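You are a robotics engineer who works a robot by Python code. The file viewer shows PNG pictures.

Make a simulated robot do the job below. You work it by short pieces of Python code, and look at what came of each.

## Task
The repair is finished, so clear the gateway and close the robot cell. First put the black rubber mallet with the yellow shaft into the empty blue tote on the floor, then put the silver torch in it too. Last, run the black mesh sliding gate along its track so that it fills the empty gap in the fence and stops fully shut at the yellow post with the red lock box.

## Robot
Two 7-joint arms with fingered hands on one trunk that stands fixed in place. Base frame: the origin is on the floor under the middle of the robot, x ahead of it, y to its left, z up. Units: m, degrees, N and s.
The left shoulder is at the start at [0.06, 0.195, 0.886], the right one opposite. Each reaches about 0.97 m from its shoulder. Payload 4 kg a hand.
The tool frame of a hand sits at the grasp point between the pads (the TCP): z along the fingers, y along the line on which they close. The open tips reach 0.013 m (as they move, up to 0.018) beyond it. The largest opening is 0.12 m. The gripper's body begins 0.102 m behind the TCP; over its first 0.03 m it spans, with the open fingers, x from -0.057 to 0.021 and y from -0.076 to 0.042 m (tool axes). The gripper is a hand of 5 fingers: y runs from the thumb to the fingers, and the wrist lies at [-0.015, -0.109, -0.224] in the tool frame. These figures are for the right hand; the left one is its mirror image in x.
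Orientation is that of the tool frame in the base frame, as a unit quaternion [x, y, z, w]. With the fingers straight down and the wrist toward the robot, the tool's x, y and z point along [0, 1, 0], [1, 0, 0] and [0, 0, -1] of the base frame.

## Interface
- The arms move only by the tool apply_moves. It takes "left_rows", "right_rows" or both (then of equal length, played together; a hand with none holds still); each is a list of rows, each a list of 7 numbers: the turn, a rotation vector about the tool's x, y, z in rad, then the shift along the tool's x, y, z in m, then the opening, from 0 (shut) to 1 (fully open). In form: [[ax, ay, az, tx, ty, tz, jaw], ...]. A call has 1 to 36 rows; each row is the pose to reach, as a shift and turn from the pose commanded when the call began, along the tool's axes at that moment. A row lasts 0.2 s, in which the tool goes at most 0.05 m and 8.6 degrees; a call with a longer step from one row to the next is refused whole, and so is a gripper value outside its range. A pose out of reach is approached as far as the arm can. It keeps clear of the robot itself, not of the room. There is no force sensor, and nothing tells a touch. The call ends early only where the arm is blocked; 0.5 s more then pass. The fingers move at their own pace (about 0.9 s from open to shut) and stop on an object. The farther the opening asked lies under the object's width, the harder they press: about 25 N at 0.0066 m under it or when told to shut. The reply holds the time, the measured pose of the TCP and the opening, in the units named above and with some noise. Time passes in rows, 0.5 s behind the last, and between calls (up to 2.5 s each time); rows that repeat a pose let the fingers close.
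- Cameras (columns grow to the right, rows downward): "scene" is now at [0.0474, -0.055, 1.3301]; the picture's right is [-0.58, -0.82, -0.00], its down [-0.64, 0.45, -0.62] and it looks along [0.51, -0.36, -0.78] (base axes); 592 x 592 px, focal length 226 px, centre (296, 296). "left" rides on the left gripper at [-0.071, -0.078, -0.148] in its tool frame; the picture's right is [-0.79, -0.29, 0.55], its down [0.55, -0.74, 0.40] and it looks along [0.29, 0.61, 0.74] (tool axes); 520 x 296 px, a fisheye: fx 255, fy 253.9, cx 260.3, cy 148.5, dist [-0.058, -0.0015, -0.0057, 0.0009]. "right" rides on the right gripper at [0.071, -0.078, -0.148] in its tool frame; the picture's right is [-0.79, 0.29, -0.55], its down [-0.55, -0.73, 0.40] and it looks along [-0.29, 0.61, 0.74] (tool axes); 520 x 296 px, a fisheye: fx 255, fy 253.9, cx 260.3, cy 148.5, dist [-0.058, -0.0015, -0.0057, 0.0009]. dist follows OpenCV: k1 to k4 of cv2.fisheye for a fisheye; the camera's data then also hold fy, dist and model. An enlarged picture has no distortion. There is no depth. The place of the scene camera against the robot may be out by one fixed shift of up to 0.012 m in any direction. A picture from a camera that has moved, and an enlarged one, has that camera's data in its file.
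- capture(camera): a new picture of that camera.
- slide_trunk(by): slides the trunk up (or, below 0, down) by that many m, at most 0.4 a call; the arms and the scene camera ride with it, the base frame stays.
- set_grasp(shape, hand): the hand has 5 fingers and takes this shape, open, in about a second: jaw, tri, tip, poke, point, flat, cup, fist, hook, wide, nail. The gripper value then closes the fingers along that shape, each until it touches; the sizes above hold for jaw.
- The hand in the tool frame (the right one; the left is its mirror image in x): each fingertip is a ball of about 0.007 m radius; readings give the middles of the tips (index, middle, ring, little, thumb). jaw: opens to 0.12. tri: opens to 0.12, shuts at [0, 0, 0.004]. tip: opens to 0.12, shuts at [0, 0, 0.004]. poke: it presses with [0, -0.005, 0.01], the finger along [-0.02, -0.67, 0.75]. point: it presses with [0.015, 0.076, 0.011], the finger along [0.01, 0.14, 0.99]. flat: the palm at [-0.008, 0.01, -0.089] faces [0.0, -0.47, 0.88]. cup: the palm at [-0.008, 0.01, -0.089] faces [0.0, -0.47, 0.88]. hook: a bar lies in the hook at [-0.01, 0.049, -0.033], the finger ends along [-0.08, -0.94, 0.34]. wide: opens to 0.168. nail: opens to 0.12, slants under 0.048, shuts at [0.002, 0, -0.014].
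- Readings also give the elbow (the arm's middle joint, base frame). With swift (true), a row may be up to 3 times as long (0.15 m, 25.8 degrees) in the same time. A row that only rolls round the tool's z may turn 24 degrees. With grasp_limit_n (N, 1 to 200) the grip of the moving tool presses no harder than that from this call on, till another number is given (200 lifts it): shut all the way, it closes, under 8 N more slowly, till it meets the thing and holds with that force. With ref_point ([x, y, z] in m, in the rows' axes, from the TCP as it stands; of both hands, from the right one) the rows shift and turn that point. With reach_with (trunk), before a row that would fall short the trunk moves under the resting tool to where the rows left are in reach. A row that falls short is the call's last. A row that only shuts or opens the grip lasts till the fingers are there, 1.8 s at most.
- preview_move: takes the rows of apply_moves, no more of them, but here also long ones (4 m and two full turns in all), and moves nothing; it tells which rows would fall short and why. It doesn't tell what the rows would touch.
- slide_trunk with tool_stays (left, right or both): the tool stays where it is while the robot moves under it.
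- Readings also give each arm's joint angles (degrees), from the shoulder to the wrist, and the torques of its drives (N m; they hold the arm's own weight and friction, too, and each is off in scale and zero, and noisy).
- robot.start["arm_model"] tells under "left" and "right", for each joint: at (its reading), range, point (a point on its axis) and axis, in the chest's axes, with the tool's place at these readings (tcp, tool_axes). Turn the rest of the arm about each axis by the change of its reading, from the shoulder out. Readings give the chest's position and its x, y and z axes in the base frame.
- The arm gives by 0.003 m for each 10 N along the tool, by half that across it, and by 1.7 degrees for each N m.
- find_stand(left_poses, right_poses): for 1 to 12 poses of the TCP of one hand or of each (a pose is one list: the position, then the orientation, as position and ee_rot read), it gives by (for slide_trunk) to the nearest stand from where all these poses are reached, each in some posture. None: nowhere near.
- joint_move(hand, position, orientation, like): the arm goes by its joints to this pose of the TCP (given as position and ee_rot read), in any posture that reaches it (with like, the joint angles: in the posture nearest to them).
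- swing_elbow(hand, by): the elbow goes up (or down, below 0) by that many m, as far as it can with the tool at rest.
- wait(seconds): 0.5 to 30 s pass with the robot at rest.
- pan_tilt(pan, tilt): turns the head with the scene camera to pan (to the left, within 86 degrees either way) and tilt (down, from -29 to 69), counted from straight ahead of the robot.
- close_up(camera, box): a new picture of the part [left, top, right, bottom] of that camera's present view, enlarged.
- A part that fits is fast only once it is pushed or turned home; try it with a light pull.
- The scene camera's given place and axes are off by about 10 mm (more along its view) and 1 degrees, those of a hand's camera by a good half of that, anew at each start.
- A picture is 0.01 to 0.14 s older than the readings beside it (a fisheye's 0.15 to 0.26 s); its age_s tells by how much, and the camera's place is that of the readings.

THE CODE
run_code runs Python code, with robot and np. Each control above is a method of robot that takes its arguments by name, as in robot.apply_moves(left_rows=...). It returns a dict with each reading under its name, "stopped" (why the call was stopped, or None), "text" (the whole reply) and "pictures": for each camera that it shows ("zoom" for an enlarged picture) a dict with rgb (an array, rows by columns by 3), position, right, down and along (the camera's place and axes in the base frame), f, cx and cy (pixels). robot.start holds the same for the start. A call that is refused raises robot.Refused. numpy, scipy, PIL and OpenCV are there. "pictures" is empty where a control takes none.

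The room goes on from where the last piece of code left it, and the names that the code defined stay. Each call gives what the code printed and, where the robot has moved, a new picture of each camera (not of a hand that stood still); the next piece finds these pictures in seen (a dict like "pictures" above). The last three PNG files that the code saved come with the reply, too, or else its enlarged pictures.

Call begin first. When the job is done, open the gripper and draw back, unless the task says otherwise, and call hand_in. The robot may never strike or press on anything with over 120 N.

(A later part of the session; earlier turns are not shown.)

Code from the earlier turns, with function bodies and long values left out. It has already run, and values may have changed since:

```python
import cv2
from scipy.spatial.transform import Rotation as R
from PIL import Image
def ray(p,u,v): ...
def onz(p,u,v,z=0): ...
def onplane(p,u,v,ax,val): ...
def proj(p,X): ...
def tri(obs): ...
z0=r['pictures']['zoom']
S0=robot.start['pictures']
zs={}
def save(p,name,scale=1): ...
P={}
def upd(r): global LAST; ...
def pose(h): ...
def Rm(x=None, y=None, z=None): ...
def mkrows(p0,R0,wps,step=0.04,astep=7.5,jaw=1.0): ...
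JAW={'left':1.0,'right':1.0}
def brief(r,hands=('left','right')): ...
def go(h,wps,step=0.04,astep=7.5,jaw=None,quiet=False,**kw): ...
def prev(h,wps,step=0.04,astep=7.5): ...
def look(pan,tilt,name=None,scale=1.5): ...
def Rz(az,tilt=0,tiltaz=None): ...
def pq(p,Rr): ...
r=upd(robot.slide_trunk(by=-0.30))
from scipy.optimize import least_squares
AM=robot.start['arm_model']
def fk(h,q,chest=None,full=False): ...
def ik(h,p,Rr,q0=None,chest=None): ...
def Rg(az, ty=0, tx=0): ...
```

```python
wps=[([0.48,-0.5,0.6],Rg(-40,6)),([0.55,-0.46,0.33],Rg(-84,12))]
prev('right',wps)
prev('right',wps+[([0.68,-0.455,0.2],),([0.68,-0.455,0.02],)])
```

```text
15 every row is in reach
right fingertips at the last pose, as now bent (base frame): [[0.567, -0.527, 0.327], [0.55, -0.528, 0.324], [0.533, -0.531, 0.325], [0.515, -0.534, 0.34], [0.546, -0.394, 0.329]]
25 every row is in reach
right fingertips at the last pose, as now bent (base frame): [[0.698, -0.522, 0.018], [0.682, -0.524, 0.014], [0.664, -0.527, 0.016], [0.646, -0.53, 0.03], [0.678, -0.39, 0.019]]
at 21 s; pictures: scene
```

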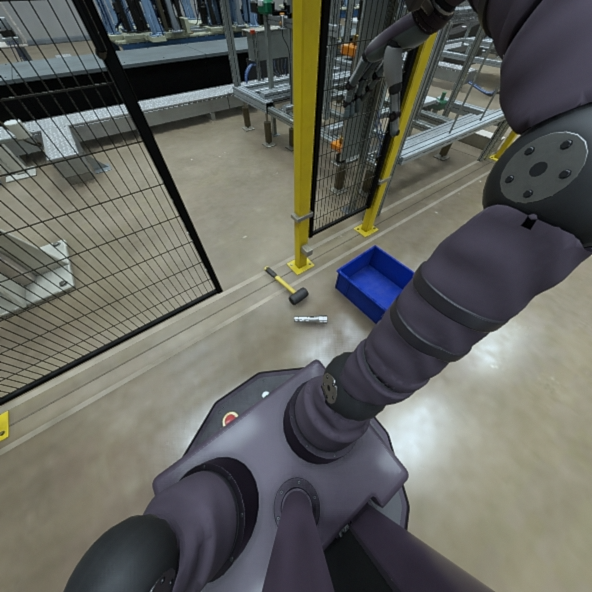

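```python
zs['f8']=robot.close_up(camera='scene',box=[250,230,390,370])['pictures']['zoom']
r=go('right',wps)
robot.wait(seconds=0.5)
P['r1']=robot.capture(camera='right')['pictures']['right'];save(P['r1'],'r1.png',2)
save(zs['f8'],'f8.png',1.5)
```

```text
t 25.2 stopped: None chest [0.0018, -0.0021, 0.5861]
right [0.554, -0.4606, 0.33] y [ 0.104 -0.995  0.005] z [ 0.214  0.017 -0.977] w 0.12 q [42.7, 31.5, 21.1, 123.7, -113.1, 53.0, 157.1] tau [-4.48, -18.59, 5.51, -3.65, -0.83, 0.62, 0.01] elb [0.2257, -0.4186, 0.8032]
   ["right joints allow a turn about the tool's z of: [140.0, -360.0]"]
at 26 s; pictures: scene, right, r1.png, f8.png
```

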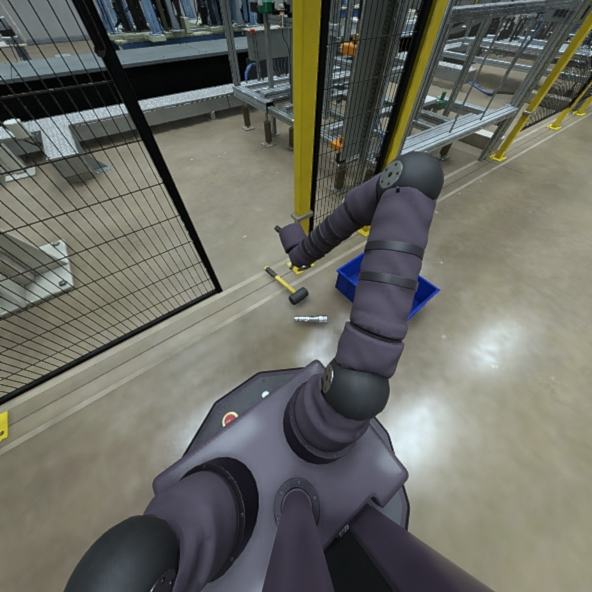

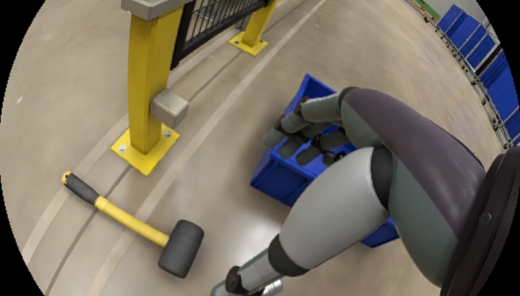

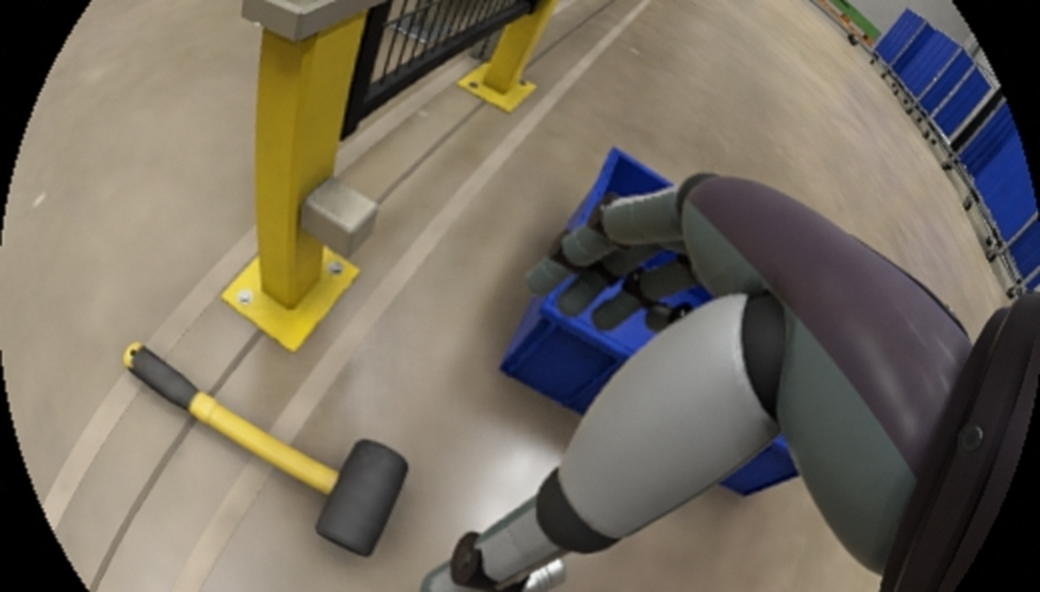

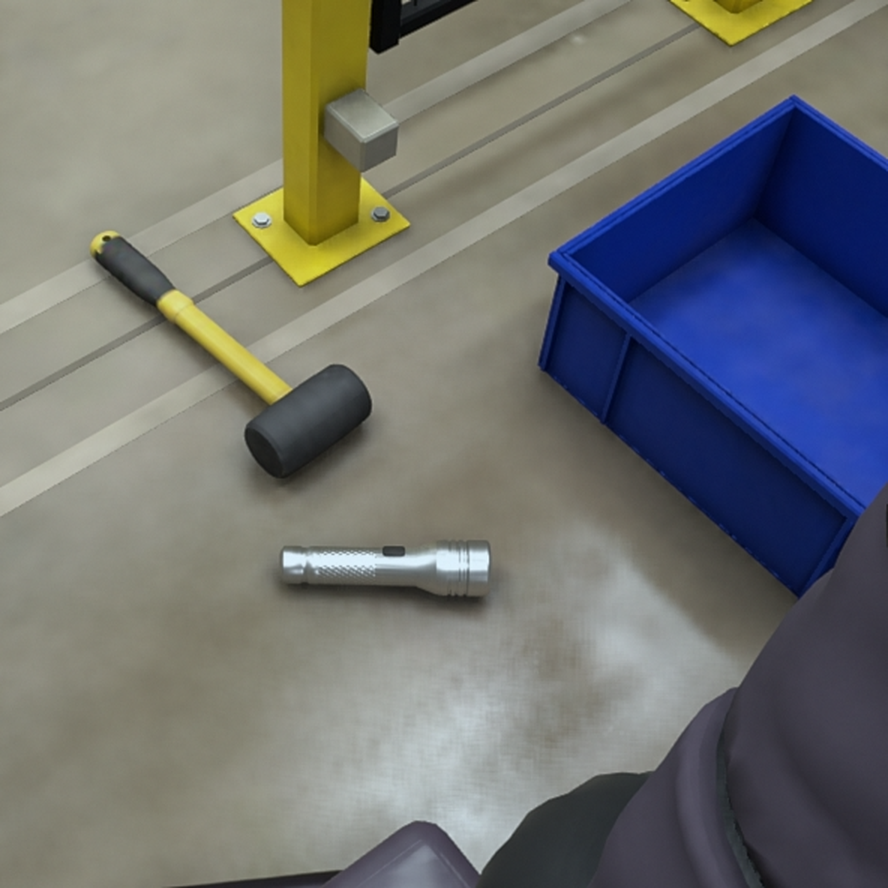

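```python
upd(robot.wait(seconds=0.5))
zs['m1']=robot.close_up(camera='right',box=[50,140,230,296])['pictures']['zoom']
p=P['r1'];f8=zs['f8']
for n,(u,v,z,u2,v2) in dict(end=(131,354,.013,103,243),collar=(203,406,.018,174,304),neck=(334,484,.027,284,397),head=(362,497,.03,308,421),plate=(293,350,.005,301,285),plate2=(223,296,.005,234,215),plate3=(359,270,.005,410,224),toteB=(501,369,0,540,367),toteT=(614,148,.12,794,97)).items():
    print(n,onz(p,u/2,v/2,z),onz(f8,u2/1.5,v2/1.5,z),tri([(p,u/2,v/2),(f8,u2/1.5,v2/1.5)]))
print('head corners',[onz(p,u/2,v/2,.028) for u,v in ((358,440),(408,463),(370,556),(317,531))])
print('shaft width',[onz(p,u/2,v/2,.024) for u,v in ((296,449),(284,473))])
print(zs['m1']['rgb'].shape)
```

```text
end [ 0.8674 -0.4326  0.013 ] [ 0.8902 -0.4276  0.013 ] (array([ 0.8635, -0.4246,  0.0338]), [0.0095, 0.0095])
collar [ 0.7616 -0.4436  0.018 ] [ 0.7851 -0.4407  0.018 ] (array([ 0.7523, -0.4323,  0.0555]), [0.0079, 0.0079])
neck [ 0.6133 -0.4569  0.027 ] [ 0.6366 -0.4593  0.027 ] (array([ 0.6124, -0.4471,  0.0656]), [0.0038, 0.0038])
head [ 0.5857 -0.4601  0.03  ] [ 0.6026 -0.4604  0.03  ] (array([ 0.5868, -0.4526,  0.0563]), [0.0031, 0.0031])
plate [ 0.7246 -0.554   0.005 ] [ 0.7461 -0.5547  0.005 ] (array([ 0.7105, -0.5327,  0.056 ]), [0.003, 0.003])
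plate2 [ 0.8284 -0.5555  0.005 ] [ 0.8553 -0.5527  0.005 ] (array([ 0.7917, -0.5212,  0.0823]), [0.0068, 0.0068])
plate3 [ 0.7231 -0.68    0.005 ] [ 0.7484 -0.6847  0.005 ] (array([ 0.706 , -0.645 ,  0.0654]), [0.0019, 0.0019])
toteB [ 0.5264 -0.6711  0.    ] [ 0.548  -0.6774  0.    ] (array([ 0.5303, -0.6533,  0.0349]), [0.0024, 0.0024])
toteT [ 0.5429 -0.9907  0.12  ] [ 0.5911 -0.9975  0.12  ] (array([ 0.5521, -0.9328,  0.1675]), [0.0117, 0.0117])
head corners [array([ 0.6158, -0.5063,  0.028 ]), array([ 0.5651, -0.5129,  0.028 ]), array([ 0.5536, -0.4147,  0.028 ]), array([ 0.6047, -0.4091,  0.028 ])]
shaft width [array([ 0.6602, -0.4654,  0.024 ]), array([ 0.6575, -0.4389,  0.024 ])]
(520, 520, 3)
at 26 s; pictures: scene, 062_zoom.png
```

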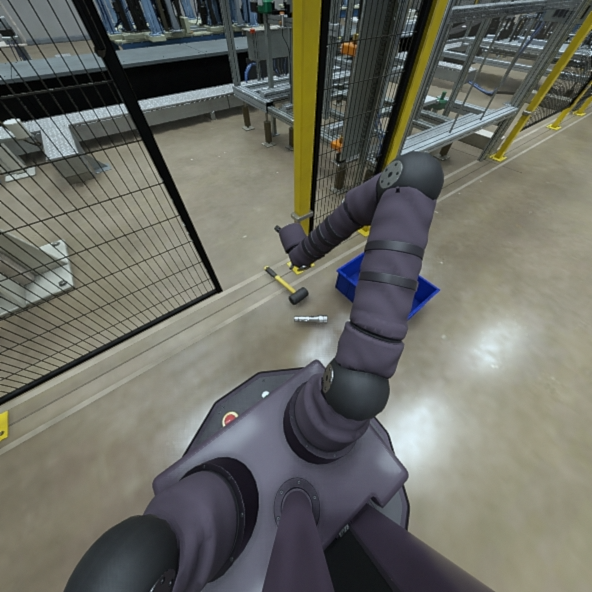

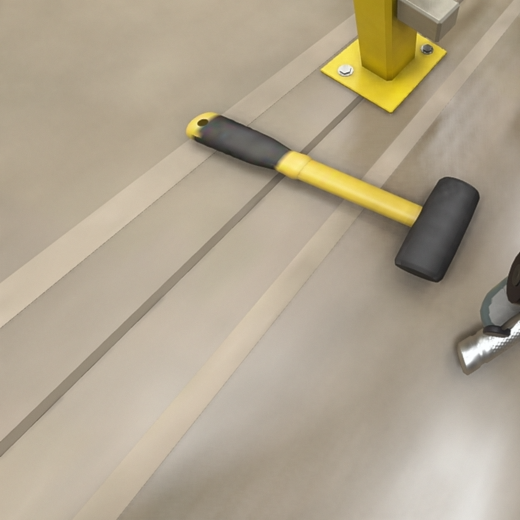

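```python
def snap(name,cam='right',scale=2,w=0.5):
    if w: upd(robot.wait(seconds=w))
    P[name]=robot.capture(camera=cam)['pictures'][cam];save(P[name],name+'.png',scale)
    P[name]['pose']=pose(cam) if cam!='scene' else None
    return P[name]
print('stop',[tri([(P['r1'],u/2,v/2),(zs['f8'],u2/1.5,v2/1.5)]) for u,v,u2,v2 in ((351,228,363,142),(378,206,398,123),(303,201,325,108))])
wps=[([0.64,-0.45,0.15],Rg(-84.5,12))]
prev('right',wps+[([0.68,-0.45,0.1],),([0.68,-0.45,0.018],)])
r=go('right',wps,step=0.03,jaw=0.7)
snap('r2')
print(LAST['right_fingertips'],[proj(P['r2'],pose('right')[0]+pose('right')[1].apply(t))*2 for t in LAST['right_fingertips']])
```

```text
stop [(array([ 0.682 , -0.5664,  0.23  ]), [0.0014, 0.0014]), (array([ 0.6802, -0.5977,  0.2303]), [0.0047, 0.0047]), (array([ 0.7103, -0.5491,  0.2524]), [0.0022, 0.0022])]
10 every row is in reach
right fingertips at the last pose, as now bent (base frame): [[0.693, -0.516, 0.015], [0.676, -0.517, 0.012], [0.659, -0.52, 0.013], [0.64, -0.523, 0.028], [0.673, -0.383, 0.017]]
t 28.1 stopped: None chest [0.002, -0.0021, 0.5862]
right [0.6423, -0.4504, 0.1515] y [ 0.097 -0.995 -0.002] z [ 0.202  0.022 -0.979] w 0.0849 q [37.6, 63.8, 15.5, 94.9, -120.7, 54.7, 159.7] tau [-6.72, -21.35, 5.99, -3.25, -0.99, 0.89, 0.14] elb [0.3309, -0.4178, 0.632]
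   ["right joints allow a turn about the tool's z of: [100.0, -40.0]"]
[[0.0067, 0.0493, 0.0055], [-0.0113, 0.0484, 0.0049], [-0.0268, 0.05, 0.0], [-0.0416, 0.0525, -0.0151], [-0.0004, -0.0487, 0.0043]] [array([526.3233, 300.6963]), array([559.9973, 325.1231]), array([595.2815, 337.2996]), array([644.8167, 338.3531]), array([459.2175, 532.7632])]
at 29 s; pictures: scene, right, r2.png
```

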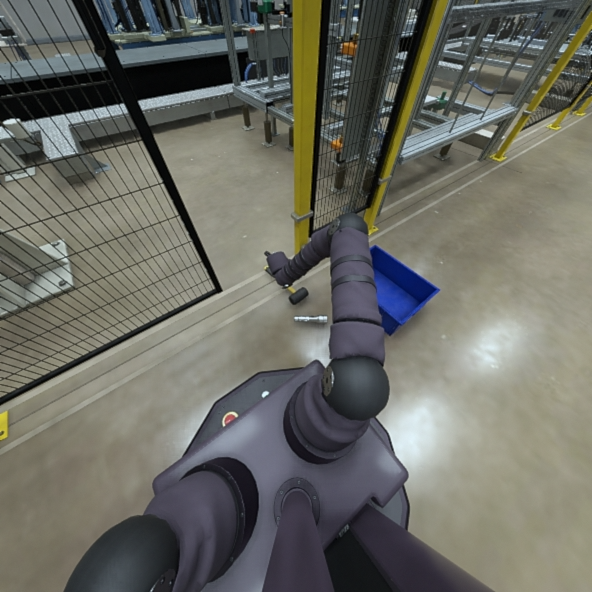

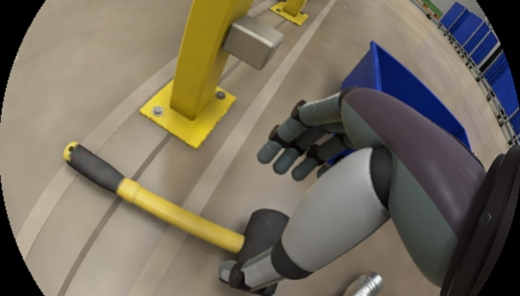

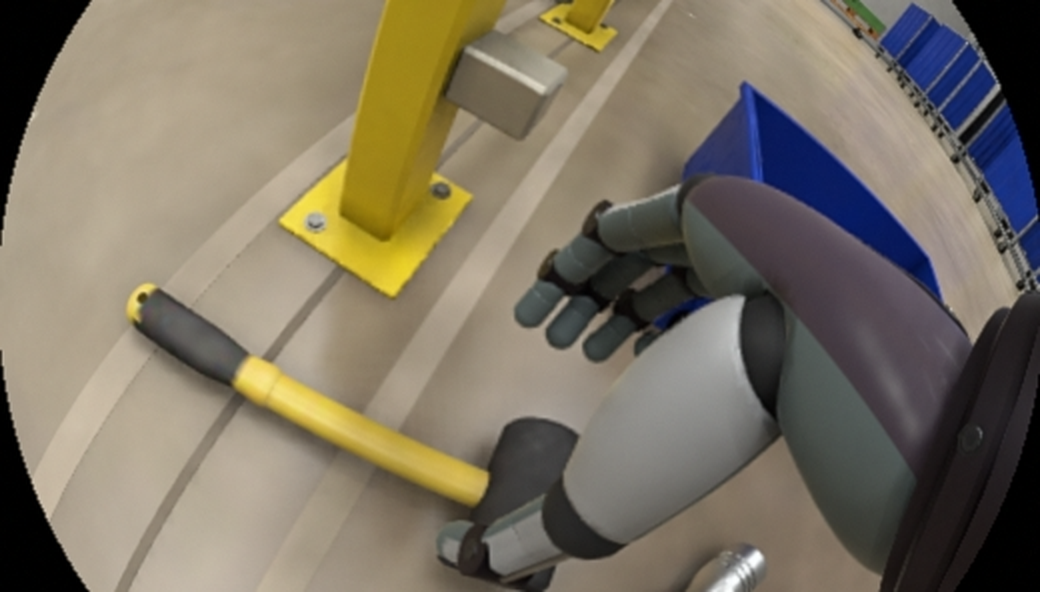

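```python
def corr(p,c):
    M=np.c_[p['right'],p['down'],p['along']]
    q=dict(p);M2=M@R.from_rotvec(c[:3]).as_matrix()
    q['right'],q['down'],q['along']=M2.T;q['position']=np.array(p['position'])+M@c[3:6]
    return q
# note: enlarged pictures are treated through their parent camera
print({k:v for k,v in zs['f8'].items() if k!='rgb'});print({k:v for k,v in P['h8'].items() if k!='rgb'})
print({k:v for k,v in zs['m1'].items() if k!='rgb'});print({k:v for k,v in P['r1'].items() if k not in('rgb','pose')})
def crop(p,box,s,name):
    im=Image.fromarray(p['rgb']).crop(box);im.resize((im.width*s,im.height*s),Image.BICUBIC).save(name)
crop(P['r2'],(200,120,360,296),5,'c1.png')
crop(S0['right'],(90,150,250,270),6,'c2.png')
```

```text
{'position': array([ 0.0423, -0.0506,  1.0271]), 'right': array([-0.5742, -0.8187,  0.0001]), 'down': array([-0.6712,  0.4707, -0.5726]), 'along': array([ 0.4688, -0.3288, -0.8198]), 'f': 955.0, 'cx': 194.5, 'cy': 279.1, 'age_s': 0.036}
{'position': array([ 0.0423, -0.0506,  1.0271]), 'right': array([-0.5742, -0.8187,  0.0001]), 'down': array([-0.6712,  0.4707, -0.5726]), 'along': array([ 0.4688, -0.3288, -0.8198]), 'f': 225.8, 'cx': 296.0, 'cy': 296.0, 'age_s': 0.036}
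{'position': array([ 0.5838, -0.3808,  0.4899]), 'right': array([-0.8492, -0.3783,  0.3685]), 'down': array([-0.5248,  0.6828, -0.5084]), 'along': array([-0.0592, -0.6251, -0.7783]), 'f': 353.1, 'cx': 562.0, 'cy': 70.3, 'age_s': 0.212}
{'position': array([ 0.5838, -0.3808,  0.4899]), 'right': array([-0.8492, -0.3782,  0.3685]), 'down': array([-0.5247,  0.6827, -0.5084]), 'along': array([-0.0592, -0.6251, -0.7783]), 'f': 255.0, 'cx': 260.3, 'cy': 148.5, 'fy': 253.9, 'dist': array([-0.058 , -0.0015, -0.0057,  0.0009]), 'model': 'fisheye', 'age_s': 0.202}
at 29 s; pictures: c1.png, c2.png
```

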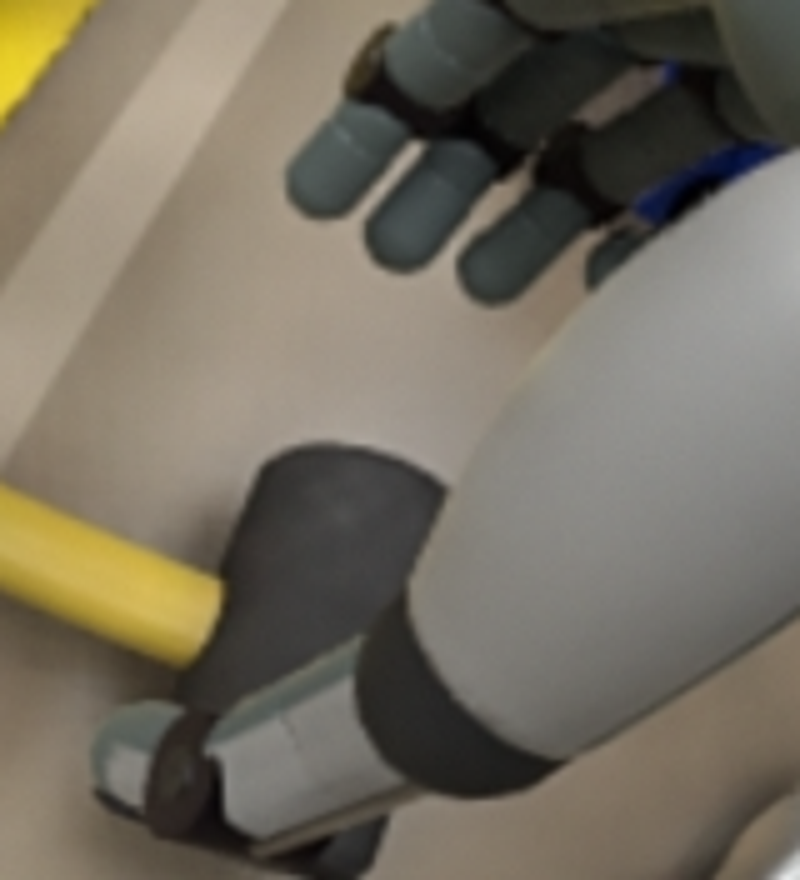

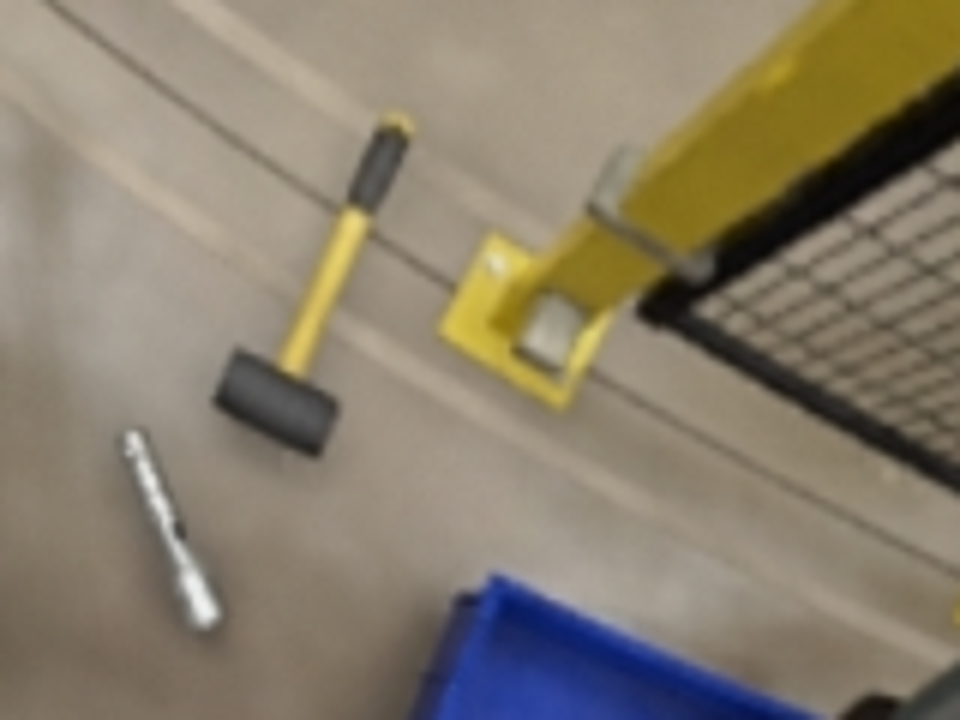

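```python
r0=S0['right'];r1=P['r1'];r2=P['r2'];f8=zs['f8']
c2=lambda u,v:(r0,'R',90+u/6,150+v/6)
a1=lambda u,v:(r1,'R',u/2,v/2)
a2=lambda u,v:(r2,'R',u/2,v/2)
s8=lambda u,v:(f8,'S',u/1.5,v/1.5)
sz=lambda u,v:(z0,'S',u,v)
OBS={
'plA':([c2(438,333),a1(293,350),a2(393,296),s8(301,285),sz(174,179)],0.004),
'plB':([c2(492,231),a1(222,296),a2(279,221),s8(233,215),sz(140,140)],0.006),
'plC':([c2(565,410),a1(359,270),a2(473,197),s8(410,224),sz(228,145)],0.006),
'bolt1':([c2(495,262),a1(245,297),a2(316,221),s8(261,219),sz(154,144)],None),
'bolt2':([a1(336,268),a2(441,190),s8(380,213),sz(213,140)],None),
'far':([a1(509,112),a2(600,52),s8(731,45),sz(388,45)],0.004),
'toteT2':([a1(614,148),a2(745,82),s8(794,96),sz(414,90)],None),
'toteT1':([c2(494,574),s8(550,257),sz(295,178)],None),
'hole':([a1(133,353),a2(143,298),s8(106,241)],None),
'collar':([c2(357,215),a1(194,401),a2(241,372),s8(164,297)],None),
'neck':([c2(291,372),a1(335,483),a2(484,488),s8(283,397)],None),
'stop1':([a1(351,228),a2(545,97),s8(363,142)],None),
'stop2':([a1(378,206),a2(568,72),s8(398,123)],None),
}
pt,Rt=P['r2']['pose']
FT=[(r2,pt+Rt.apply(t),200+u/5,120+v/5) for t,(u,v) in zip([[0.0063,0.049,0.0053],[-0.011,0.049,0.005],[-0.027,0.05,0],[0,-0.049,0.004]],[(324,181),(402,234),(493,268),(135,752)])]
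def bundle(OBS,FT):
    names=list(OBS);X0=np.array([tri([(p,u,v) for p,c,u,v in OBS[n][0]])[0] for n in names])
    def res(x,ret=False):
        C={'R':x[:6],'S':x[6:12],'L':x[12:18]};X=x[18:].reshape(-1,3);out=[]
        out+=list(x[:3]/0.011)+list(x[3:6]/0.005)+list(x[6:9]/0.018)+list(x[9:12]/0.012)+list(x[12:15]/0.011)+list(x[15:18]/0.005)
        for n,Xi in zip(names,X):
            for p,c,u,v in OBS[n][0]:
                e=(proj(corr(p,C[c]),Xi)+0.5-[u,v])/p['f']/0.003;out+=list(e)
                if ret: print(n,c,e.round(1),end='; ')
            if OBS[n][1] is not None: out.append((Xi[2]-OBS[n][1])/0.002)
        for p,Xi,u,v in FT:
            e=(proj(corr(p,C['R']),Xi)+0.5-[u,v])/p['f']/0.008;out+=list(e)
            if ret: print('ft',e.round(1),end='; ')
        return np.array(out)
    s=least_squares(res,np.r_[np.zeros(18),X0.ravel()],loss='soft_l1')
    res(s.x,True);print()
    return {'R':s.x[:6],'S':s.x[6:12],'L':s.x[12:18]},dict(zip(names,s.x[18:].reshape(-1,3)))
CAL,PT=bundle(OBS,FT)
print(CAL)
for k,v in PT.items():print(k,v)
```

```text
plA R [ 0.3 -0.4]; plA R [0.4 0.5]; plA R [-0.1 -0.2]; plA S [-0.2 -0.1]; plA S [-0.2 -0.4]; plB R [0.1 0.2]; plB R [-0.6  0.2]; plB R [ 0.3 -0.1]; plB S [-0.  -0.1]; plB S [0.  0.1]; plC R [-0.5 -0.4]; plC R [0.7 0.5]; plC R [-0.1 -0.6]; plC S [-0.2 -0.1]; plC S [-0.3 -0. ]; bolt1 R [0.1 0.1]; bolt1 R [-0.2 -0.1]; bolt1 R [0.1 0. ]; bolt1 S [-0.   0.2]; bolt1 S [-0.  -0.2]; bolt2 R [-0.2 -0.2]; bolt2 R [0.1 0.1]; bolt2 S [0.  0.3]; bolt2 S [-0. -0.]; far R [0.4 0.4]; far R [-0.5 -0.3]; far S [ 0.1 -0.1]; far S [0.1 0.3]; toteT2 R [ 0.2 -0.1]; toteT2 R [-0.1  0.3]; toteT2 S [-0.  -0.1]; toteT2 S [-0.3 -0.2]; toteT1 R [-0.  0.]; toteT1 S [0.2 0.1]; toteT1 S [-0.3 -0.1]; hole R [ 0.1 -0.1]; hole R [-0.1  0.1]; hole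 S [ 0.1 -0.2]; collar R [ 0.  -0.8]; collar R [-0.1  0.6]; collar R [ 0.1 -0.4]; collar S [0.5 0.6]; neck R [-0.5 -0.1]; neck R [-0.2  0.4]; neck R [ 0.  -0.3]; neck S [0.6 0.1]; stop1 R [0.8 2.7]; stop1 R [-0.4 -1. ]; stop1 S [0.1 0.1]; stop2 R [-0.  -0.2]; stop2 R [0.  0.1]; stop2 S [-0.2  0.1]; ft [-0.4 -0.1]; ft [-0.2  0.2]; ft [-0.3  0.4]; ft [0.5 0.2]; 
{'R': array([ 0.0123, -0.0013, -0.0143,  0.0003, -0.0013, -0.0006]), 'S': array([-0.0038,  0.0031,  0.0059,  0.0097,  0.0059,  0.0108]), 'L': array([ 0., -0., -0., -0.,  0.,  0.])}
plA [ 0.7277 -0.5577  0.0039]
plB [ 0.8341 -0.5552  0.0058]
plC [ 0.7278 -0.6848  0.0055]
bolt1 [ 0.8093 -0.5706  0.0104]
bolt2 [ 0.7519 -0.6685  0.0076]
far [ 0.7315 -1.1165  0.0042]
toteT2 [ 0.5553 -0.9648  0.1459]
toteT1 [ 0.5377 -0.668   0.1455]
hole [ 0.8634 -0.4347  0.0209]
collar [ 0.7738 -0.4425  0.0181]
neck [ 0.6142 -0.4613  0.0332]
stop1 [ 0.7039 -0.6041  0.1757]
stop2 [ 0.7032 -0.6384  0.1785]
at 29 s; pictures: none, as the robot has not moved
```

```python
def cR(p): return corr(p,CAL['R'])
def cS(p): return corr(p,CAL['S'])
r=go('right',[([0.678,-0.453,0.11],Rg(-83.6,12)),([0.678,-0.453,0.065],)],step=0.02,jaw=0.55)
p=snap('r3')
def mark(p,pts,name,scale=2):
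    im=cv2.resize(p['rgb'],None,fx=scale,fy=scale,interpolation=cv2.INTER_CUBIC)
    for X in pts:
        u,v=(proj(p,X)+0.5)*scale
        if np.isfinite(u): cv2.circle(im,(int(u),int(v)),3,(255,0,0),-1)
    Image.fromarray(im).save(name)
mark(cR(p),[[0.615,-0.460,0.027],[0.678,-0.453,0.023],[0.72,-0.4483,0.021],[0.774,-0.4425,0.018],PT['plA'],PT['plB'],PT['plC']],'r3.png')
```

```text
t 30.3 stopped: None chest [0.0021, -0.0021, 0.5861]
right [0.6762, -0.4522, 0.0651] y [ 0.11  -0.994  0.004] z [ 0.21   0.02  -0.978] w 0.0658 q [35.5, 79.0, 12.4, 75.5, -121.9, 50.2, 157.3] tau [-7.81, -22.42, 4.82, -3.72, -0.82, 0.73, 0.06] elb [0.3537, -0.3894, 0.5485]
   ["right joints allow a turn about the tool's z of: [50.0, -30.0]"]
at 31 s; pictures: scene, right, r3.png
```

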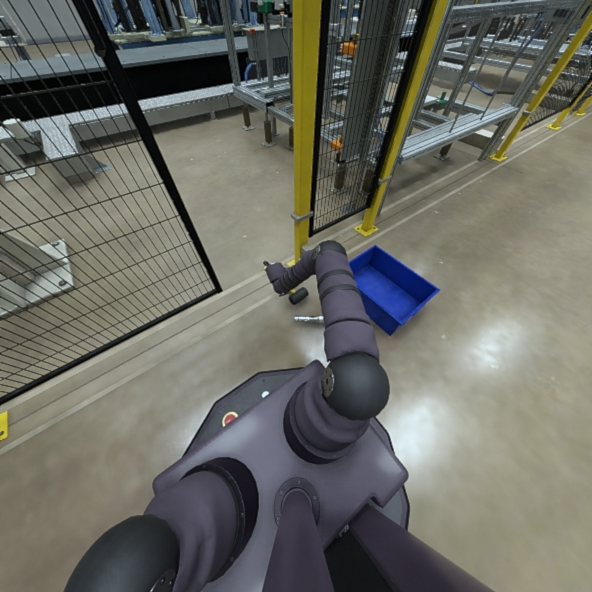

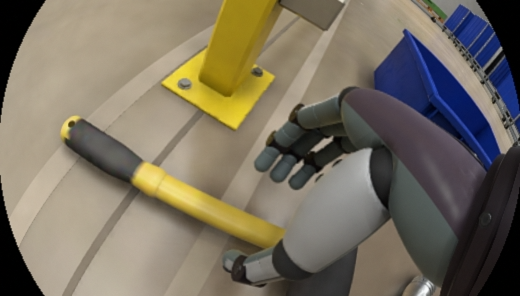

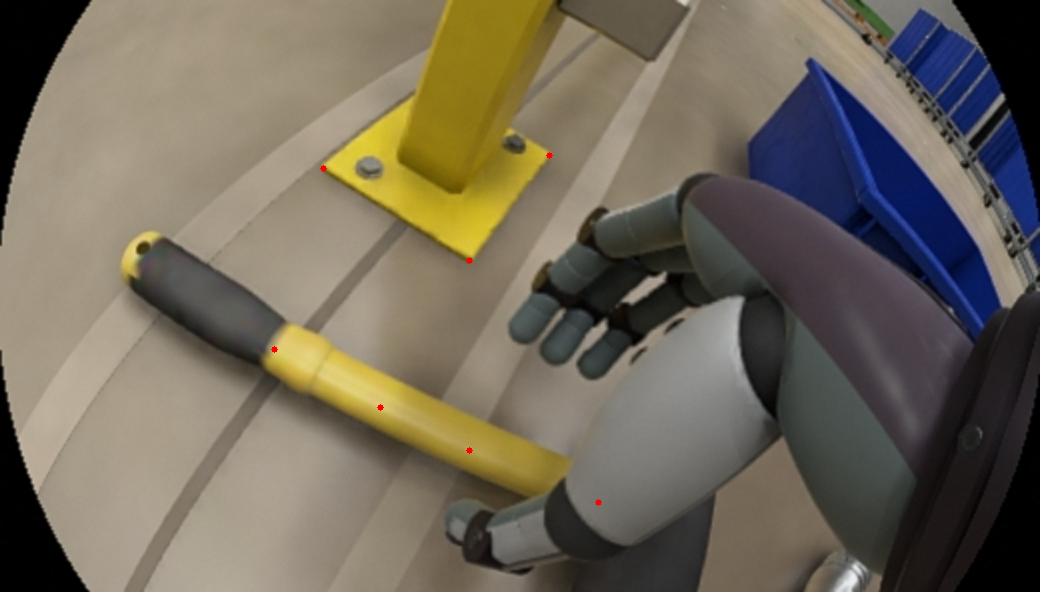

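```python
r=go('right',[([0.676,-0.4545,0.022],Rg(-83.6,12))],step=0.012)
p=snap('r4')
print(LAST['right_position'],[ (pose('right')[0]+pose('right')[1].apply(t)).round(3) for t in LAST['right_fingertips']])
mark(cR(p),[[0.615,-0.460,0.027],[0.678,-0.453,0.023],[0.72,-0.4483,0.021],[0.774,-0.4425,0.018],PT['plA'],PT['plB'],PT['plC'],PT['hole']],'r4.png')
zs['g1']=robot.close_up(camera='scene',box=[245,235,335,325])['pictures']['zoom'];save(zs['g1'],'g1.png')
```

```text
t 32.0 stopped: None chest [0.0021, -0.0021, 0.5861]
right [0.6729, -0.4559, 0.0227] y [ 0.12  -0.993  0.   ] z [ 0.204  0.024 -0.979] w 0.0658 q [35.6, 85.6, 10.8, 67.5, -122.1, 47.3, 156.1] tau [-6.42, -22.05, 4.37, -4.06, -0.83, 0.67, 0.15] elb [0.3493, -0.381, 0.5078]
   ["right joints allow a turn about the tool's z of: [40.0, -30.0]"]
[0.6727, -0.4559, 0.0225] [array([ 0.684, -0.495,  0.019]), array([ 0.667, -0.496,  0.016]), array([ 0.651, -0.5  ,  0.018]), array([ 0.633, -0.504,  0.029]), array([ 0.669, -0.415,  0.018])]
at 32 s; pictures: scene, right, r4.png, g1.png
```

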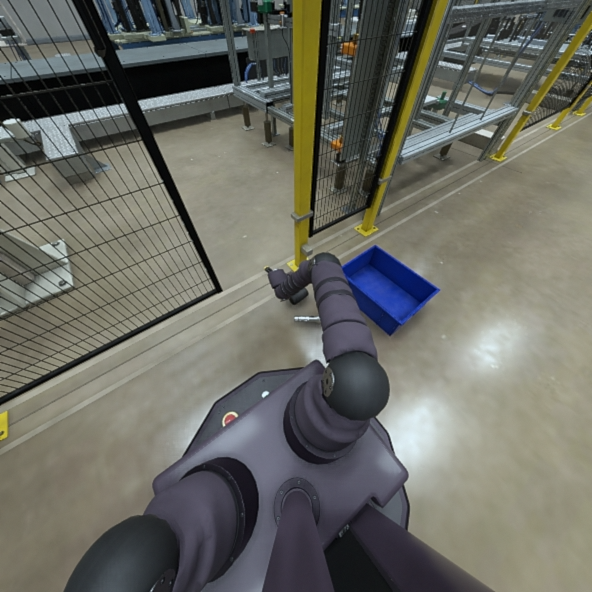

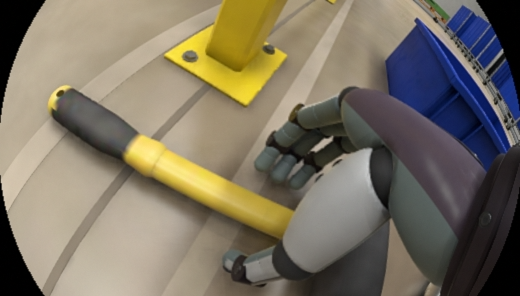

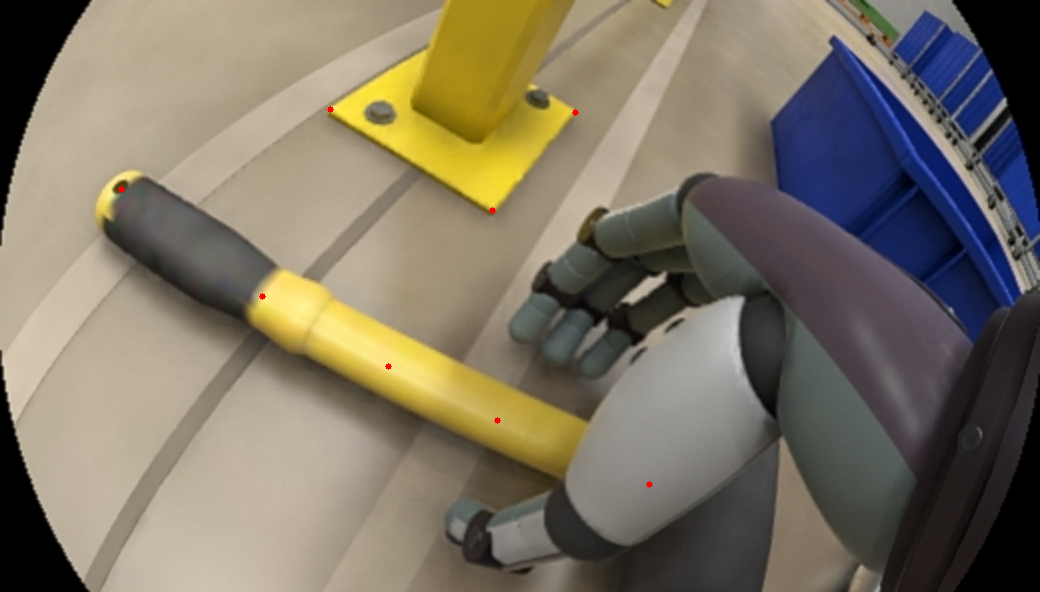

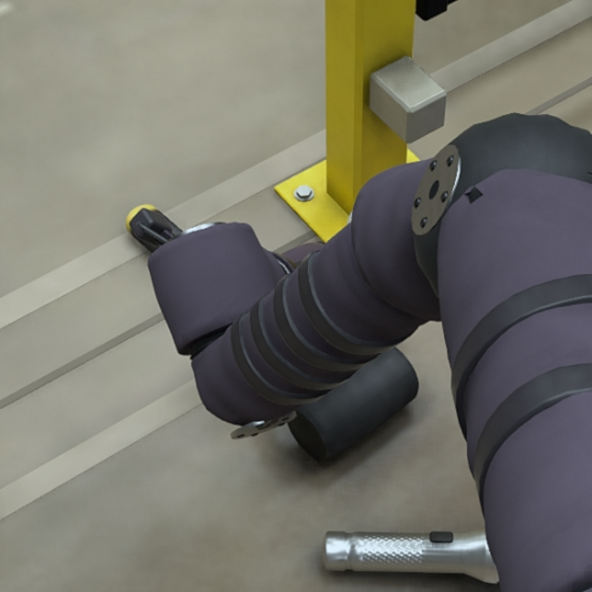

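```python
def grip(h,j,n=1,**kw):
    r=upd(robot.apply_moves(**{h+'_rows':[[0,0,0,0,0,0,j]]*n},**kw));JAW[h]=j;brief(r,(h,));print(r[h+'_fingertips']);return r
grip('right',0.0,3)
snap('r5')
p0,R0=pose('right')
r=go('right',[(p0+[0,0,0.02],),(p0+[-0.003,0,0.06],)],step=0.008)
print(r['right_fingertips'])
snap('r6')
```

```text
t 35.6 stopped: None chest [0.0022, -0.0021, 0.5861]
right [0.6736, -0.4562, 0.0211] y [ 0.122 -0.993  0.003] z [ 0.202  0.022 -0.979] w 0.0112 q [35.6, 85.7, 10.7, 67.4, -122.3, 47.2, 156.1] tau [-8.99, -22.54, 5.95, -3.9, -0.82, 0.63, 0.21] elb [0.3494, -0.3799, 0.5057]
   ["right joints allow a turn about the tool's z of: [40.0, -30.0]"]
[[0.004, 0.0126, 0.0048], [-0.012, 0.0094, 0.0046], [-0.0271, 0.0079, 0.0005], [-0.0432, 0.0129, -0.0147], [0.0005, -0.0162, 0.0026]]
t 38.5 stopped: None chest [0.0022, -0.0022, 0.5857]
right [0.6714, -0.4548, 0.0827] y [ 0.119 -0.993 -0.002] z [ 0.206  0.026 -0.978] w 0.0013 q [36.5, 76.0, 13.8, 78.9, -121.8, 50.7, 156.4] tau [-8.23, -25.02, 6.43, -3.82, -1.08, 1.03, 0.11] elb [0.3499, -0.4013, 0.5636]
   ["right joints allow a turn about the tool's z of: [60.0, -40.0]"]
[[0.0061, 0.0028, 0.0025], [-0.0099, 0.004, 0.0047], [-0.0282, 0.0073, -0.0001], [-0.042, 0.0101, -0.0162], [0.0014, -0.0064, 0.0023]]
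at 39 s; pictures: scene, right, r5.png, r6.png
```

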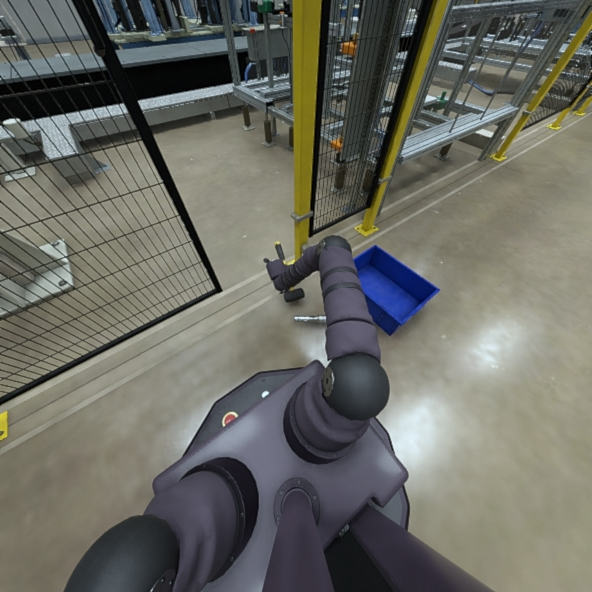

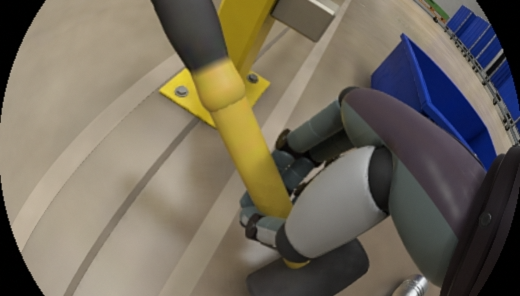

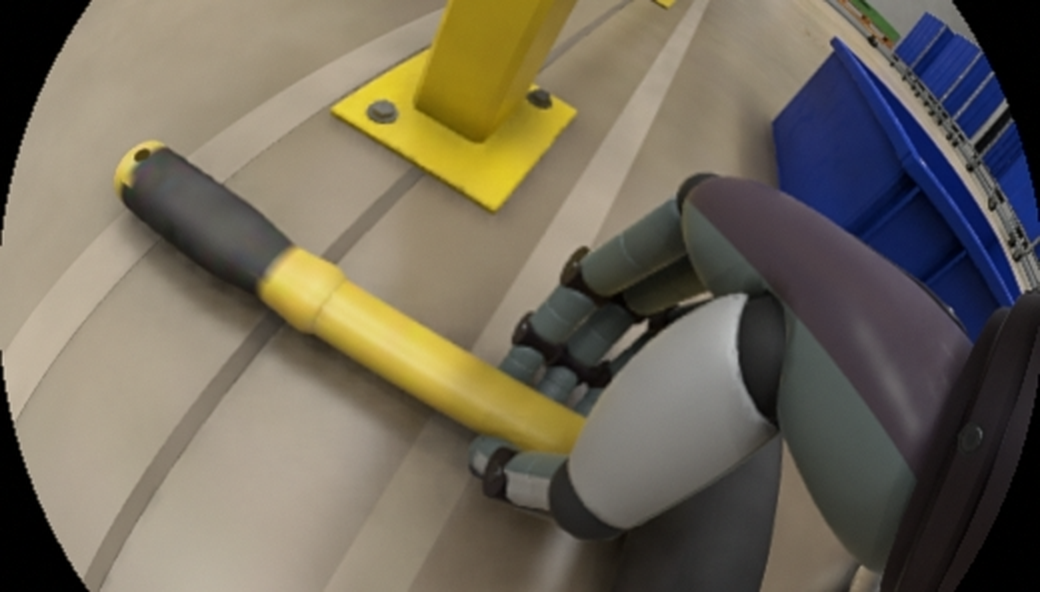

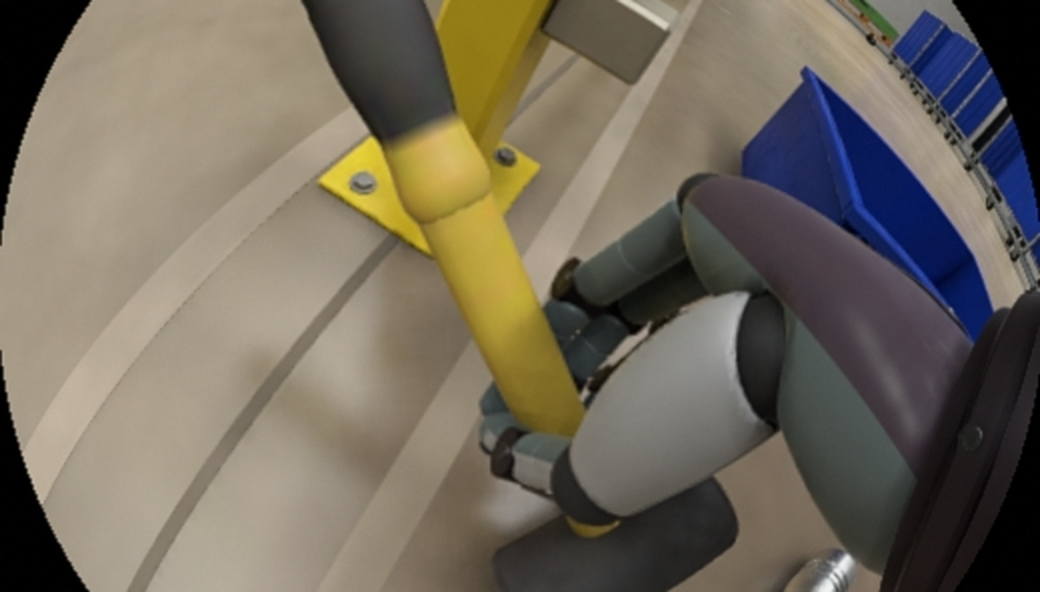

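```python
zs['g2']=robot.close_up(camera='scene',box=[245,235,335,325])['pictures']['zoom'];save(zs['g2'],'g2.png')
r=go('right',[([0.673,-0.455,0.04],Rg(-83.6,12)),([0.674,-0.455,0.021],)],step=0.006)
print(r['right_fingertips'])
snap('r7')
zs['g3']=robot.close_up(camera='scene',box=[245,235,335,325])['pictures']['zoom'];save(zs['g3'],'g3.png')
```

```text
t 41.9 stopped: None chest [0.0021, -0.002, 0.5858]
right [0.6775, -0.4547, 0.0229] y [ 0.103 -0.995 -0.003] z [ 0.206  0.025 -0.978] w 0.0 q [35.6, 86.0, 11.8, 66.6, -121.2, 48.0, 155.2] tau [-5.4, -20.01, 2.9, -2.43, -0.3, 0.94, -0.1] elb [0.3521, -0.3791, 0.5065]
   ["right joints allow a turn about the tool's z of: [40.0, -30.0]"]
[[0.0084, -0.0003, 0.0038], [-0.0114, -0.0086, 0.0007], [-0.027, -0.0002, -0.0023], [-0.0426, 0.0081, -0.0161], [-0.001, 0.008, -0.0011]]
at 42 s; pictures: scene, right, g2.png, r7.png, g3.png
```

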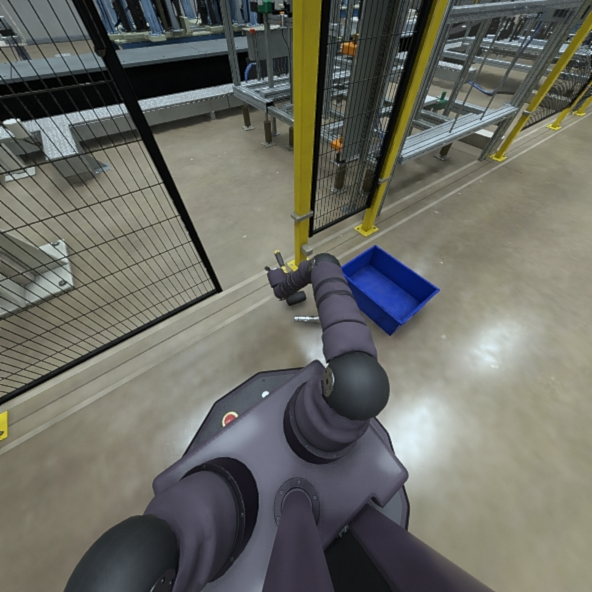

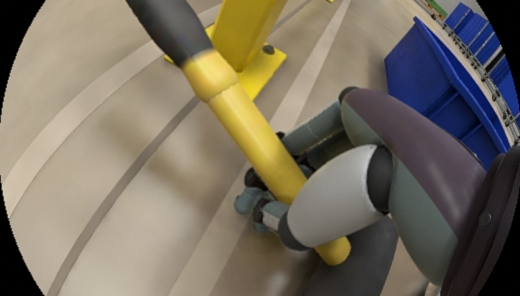

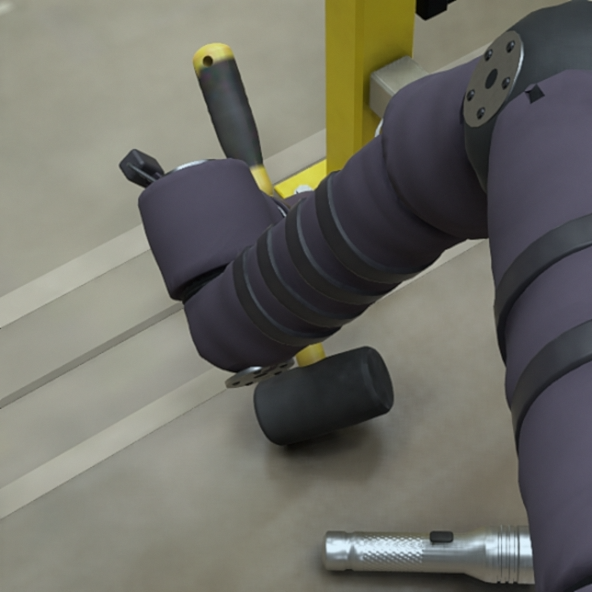

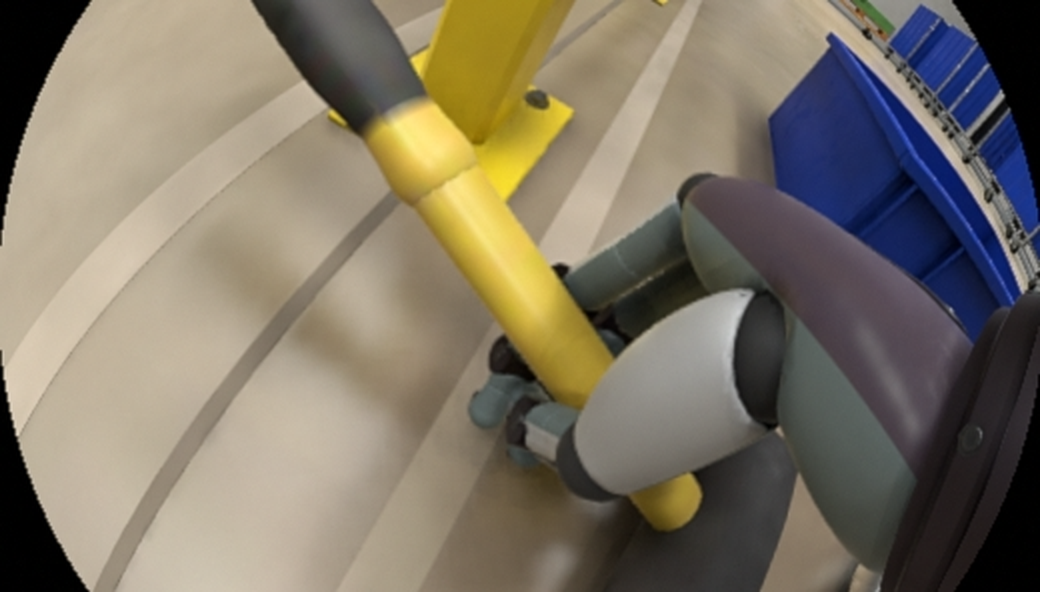

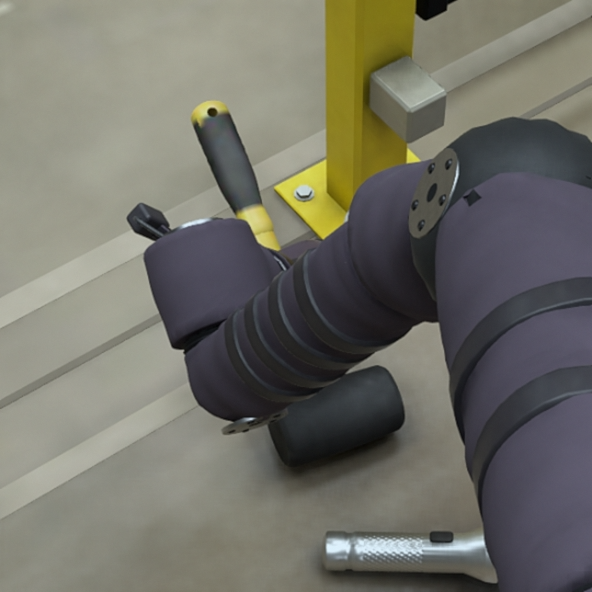

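```python
rows=[[0,0,0,0,0,0,float(j)] for j in np.linspace(0.03,0.18,6)]
r=upd(robot.apply_moves(right_rows=rows));JAW['right']=0.18;brief(r,('right',));print(r['right_fingertips'])
snap('r8')
rows=[[0,0,0,0,0,0,float(j)] for j in np.linspace(0.21,0.6,12)]
r=upd(robot.apply_moves(right_rows=rows));JAW['right']=0.6;brief(r,('right',));print(r['right_fingertips'])
snap('r9')
```

```text
t 45.6 stopped: None chest [0.0021, -0.002, 0.5858]
right [0.6738, -0.4559, 0.0213] y [ 0.106 -0.994  0.001] z [ 0.208  0.021 -0.978] w 0.0206 q [35.8, 86.2, 11.5, 66.7, -122.1, 47.9, 156.0] tau [-8.02, -22.07, 4.7, -3.55, -0.74, 0.43, 0.06] elb [0.3511, -0.3778, 0.5048]
   ["right joints allow a turn about the tool's z of: [40.0, -30.0]"]
[[0.0068, 0.0178, 0.0054], [-0.0118, 0.0184, 0.0055], [-0.0269, 0.0177, -0.0001], [-0.0426, 0.0215, -0.0153], [-0.0004, -0.0188, 0.0045]]
t 51.0 stopped: None chest [0.0021, -0.002, 0.5858]
right [0.6754, -0.4544, 0.0203] y [ 0.108 -0.994  0.004] z [ 0.21   0.019 -0.978] w 0.0704 q [35.9, 86.1, 11.5, 66.9, -122.3, 47.9, 156.2] tau [-7.47, -22.49, 4.63, -3.47, -0.76, 0.71, 0.07] elb [0.3501, -0.3807, 0.5027]
   ["right joints allow a turn about the tool's z of: [40.0, -30.0]"]
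[[0.0062, 0.0421, 0.0044], [-0.0119, 0.0431, 0.0054], [-0.0284, 0.0435, -0.0002], [-0.0432, 0.047, -0.0152], [0.0001, -0.0449, 0.0041]]
at 52 s; pictures: scene, right, r8.png, r9.png
```

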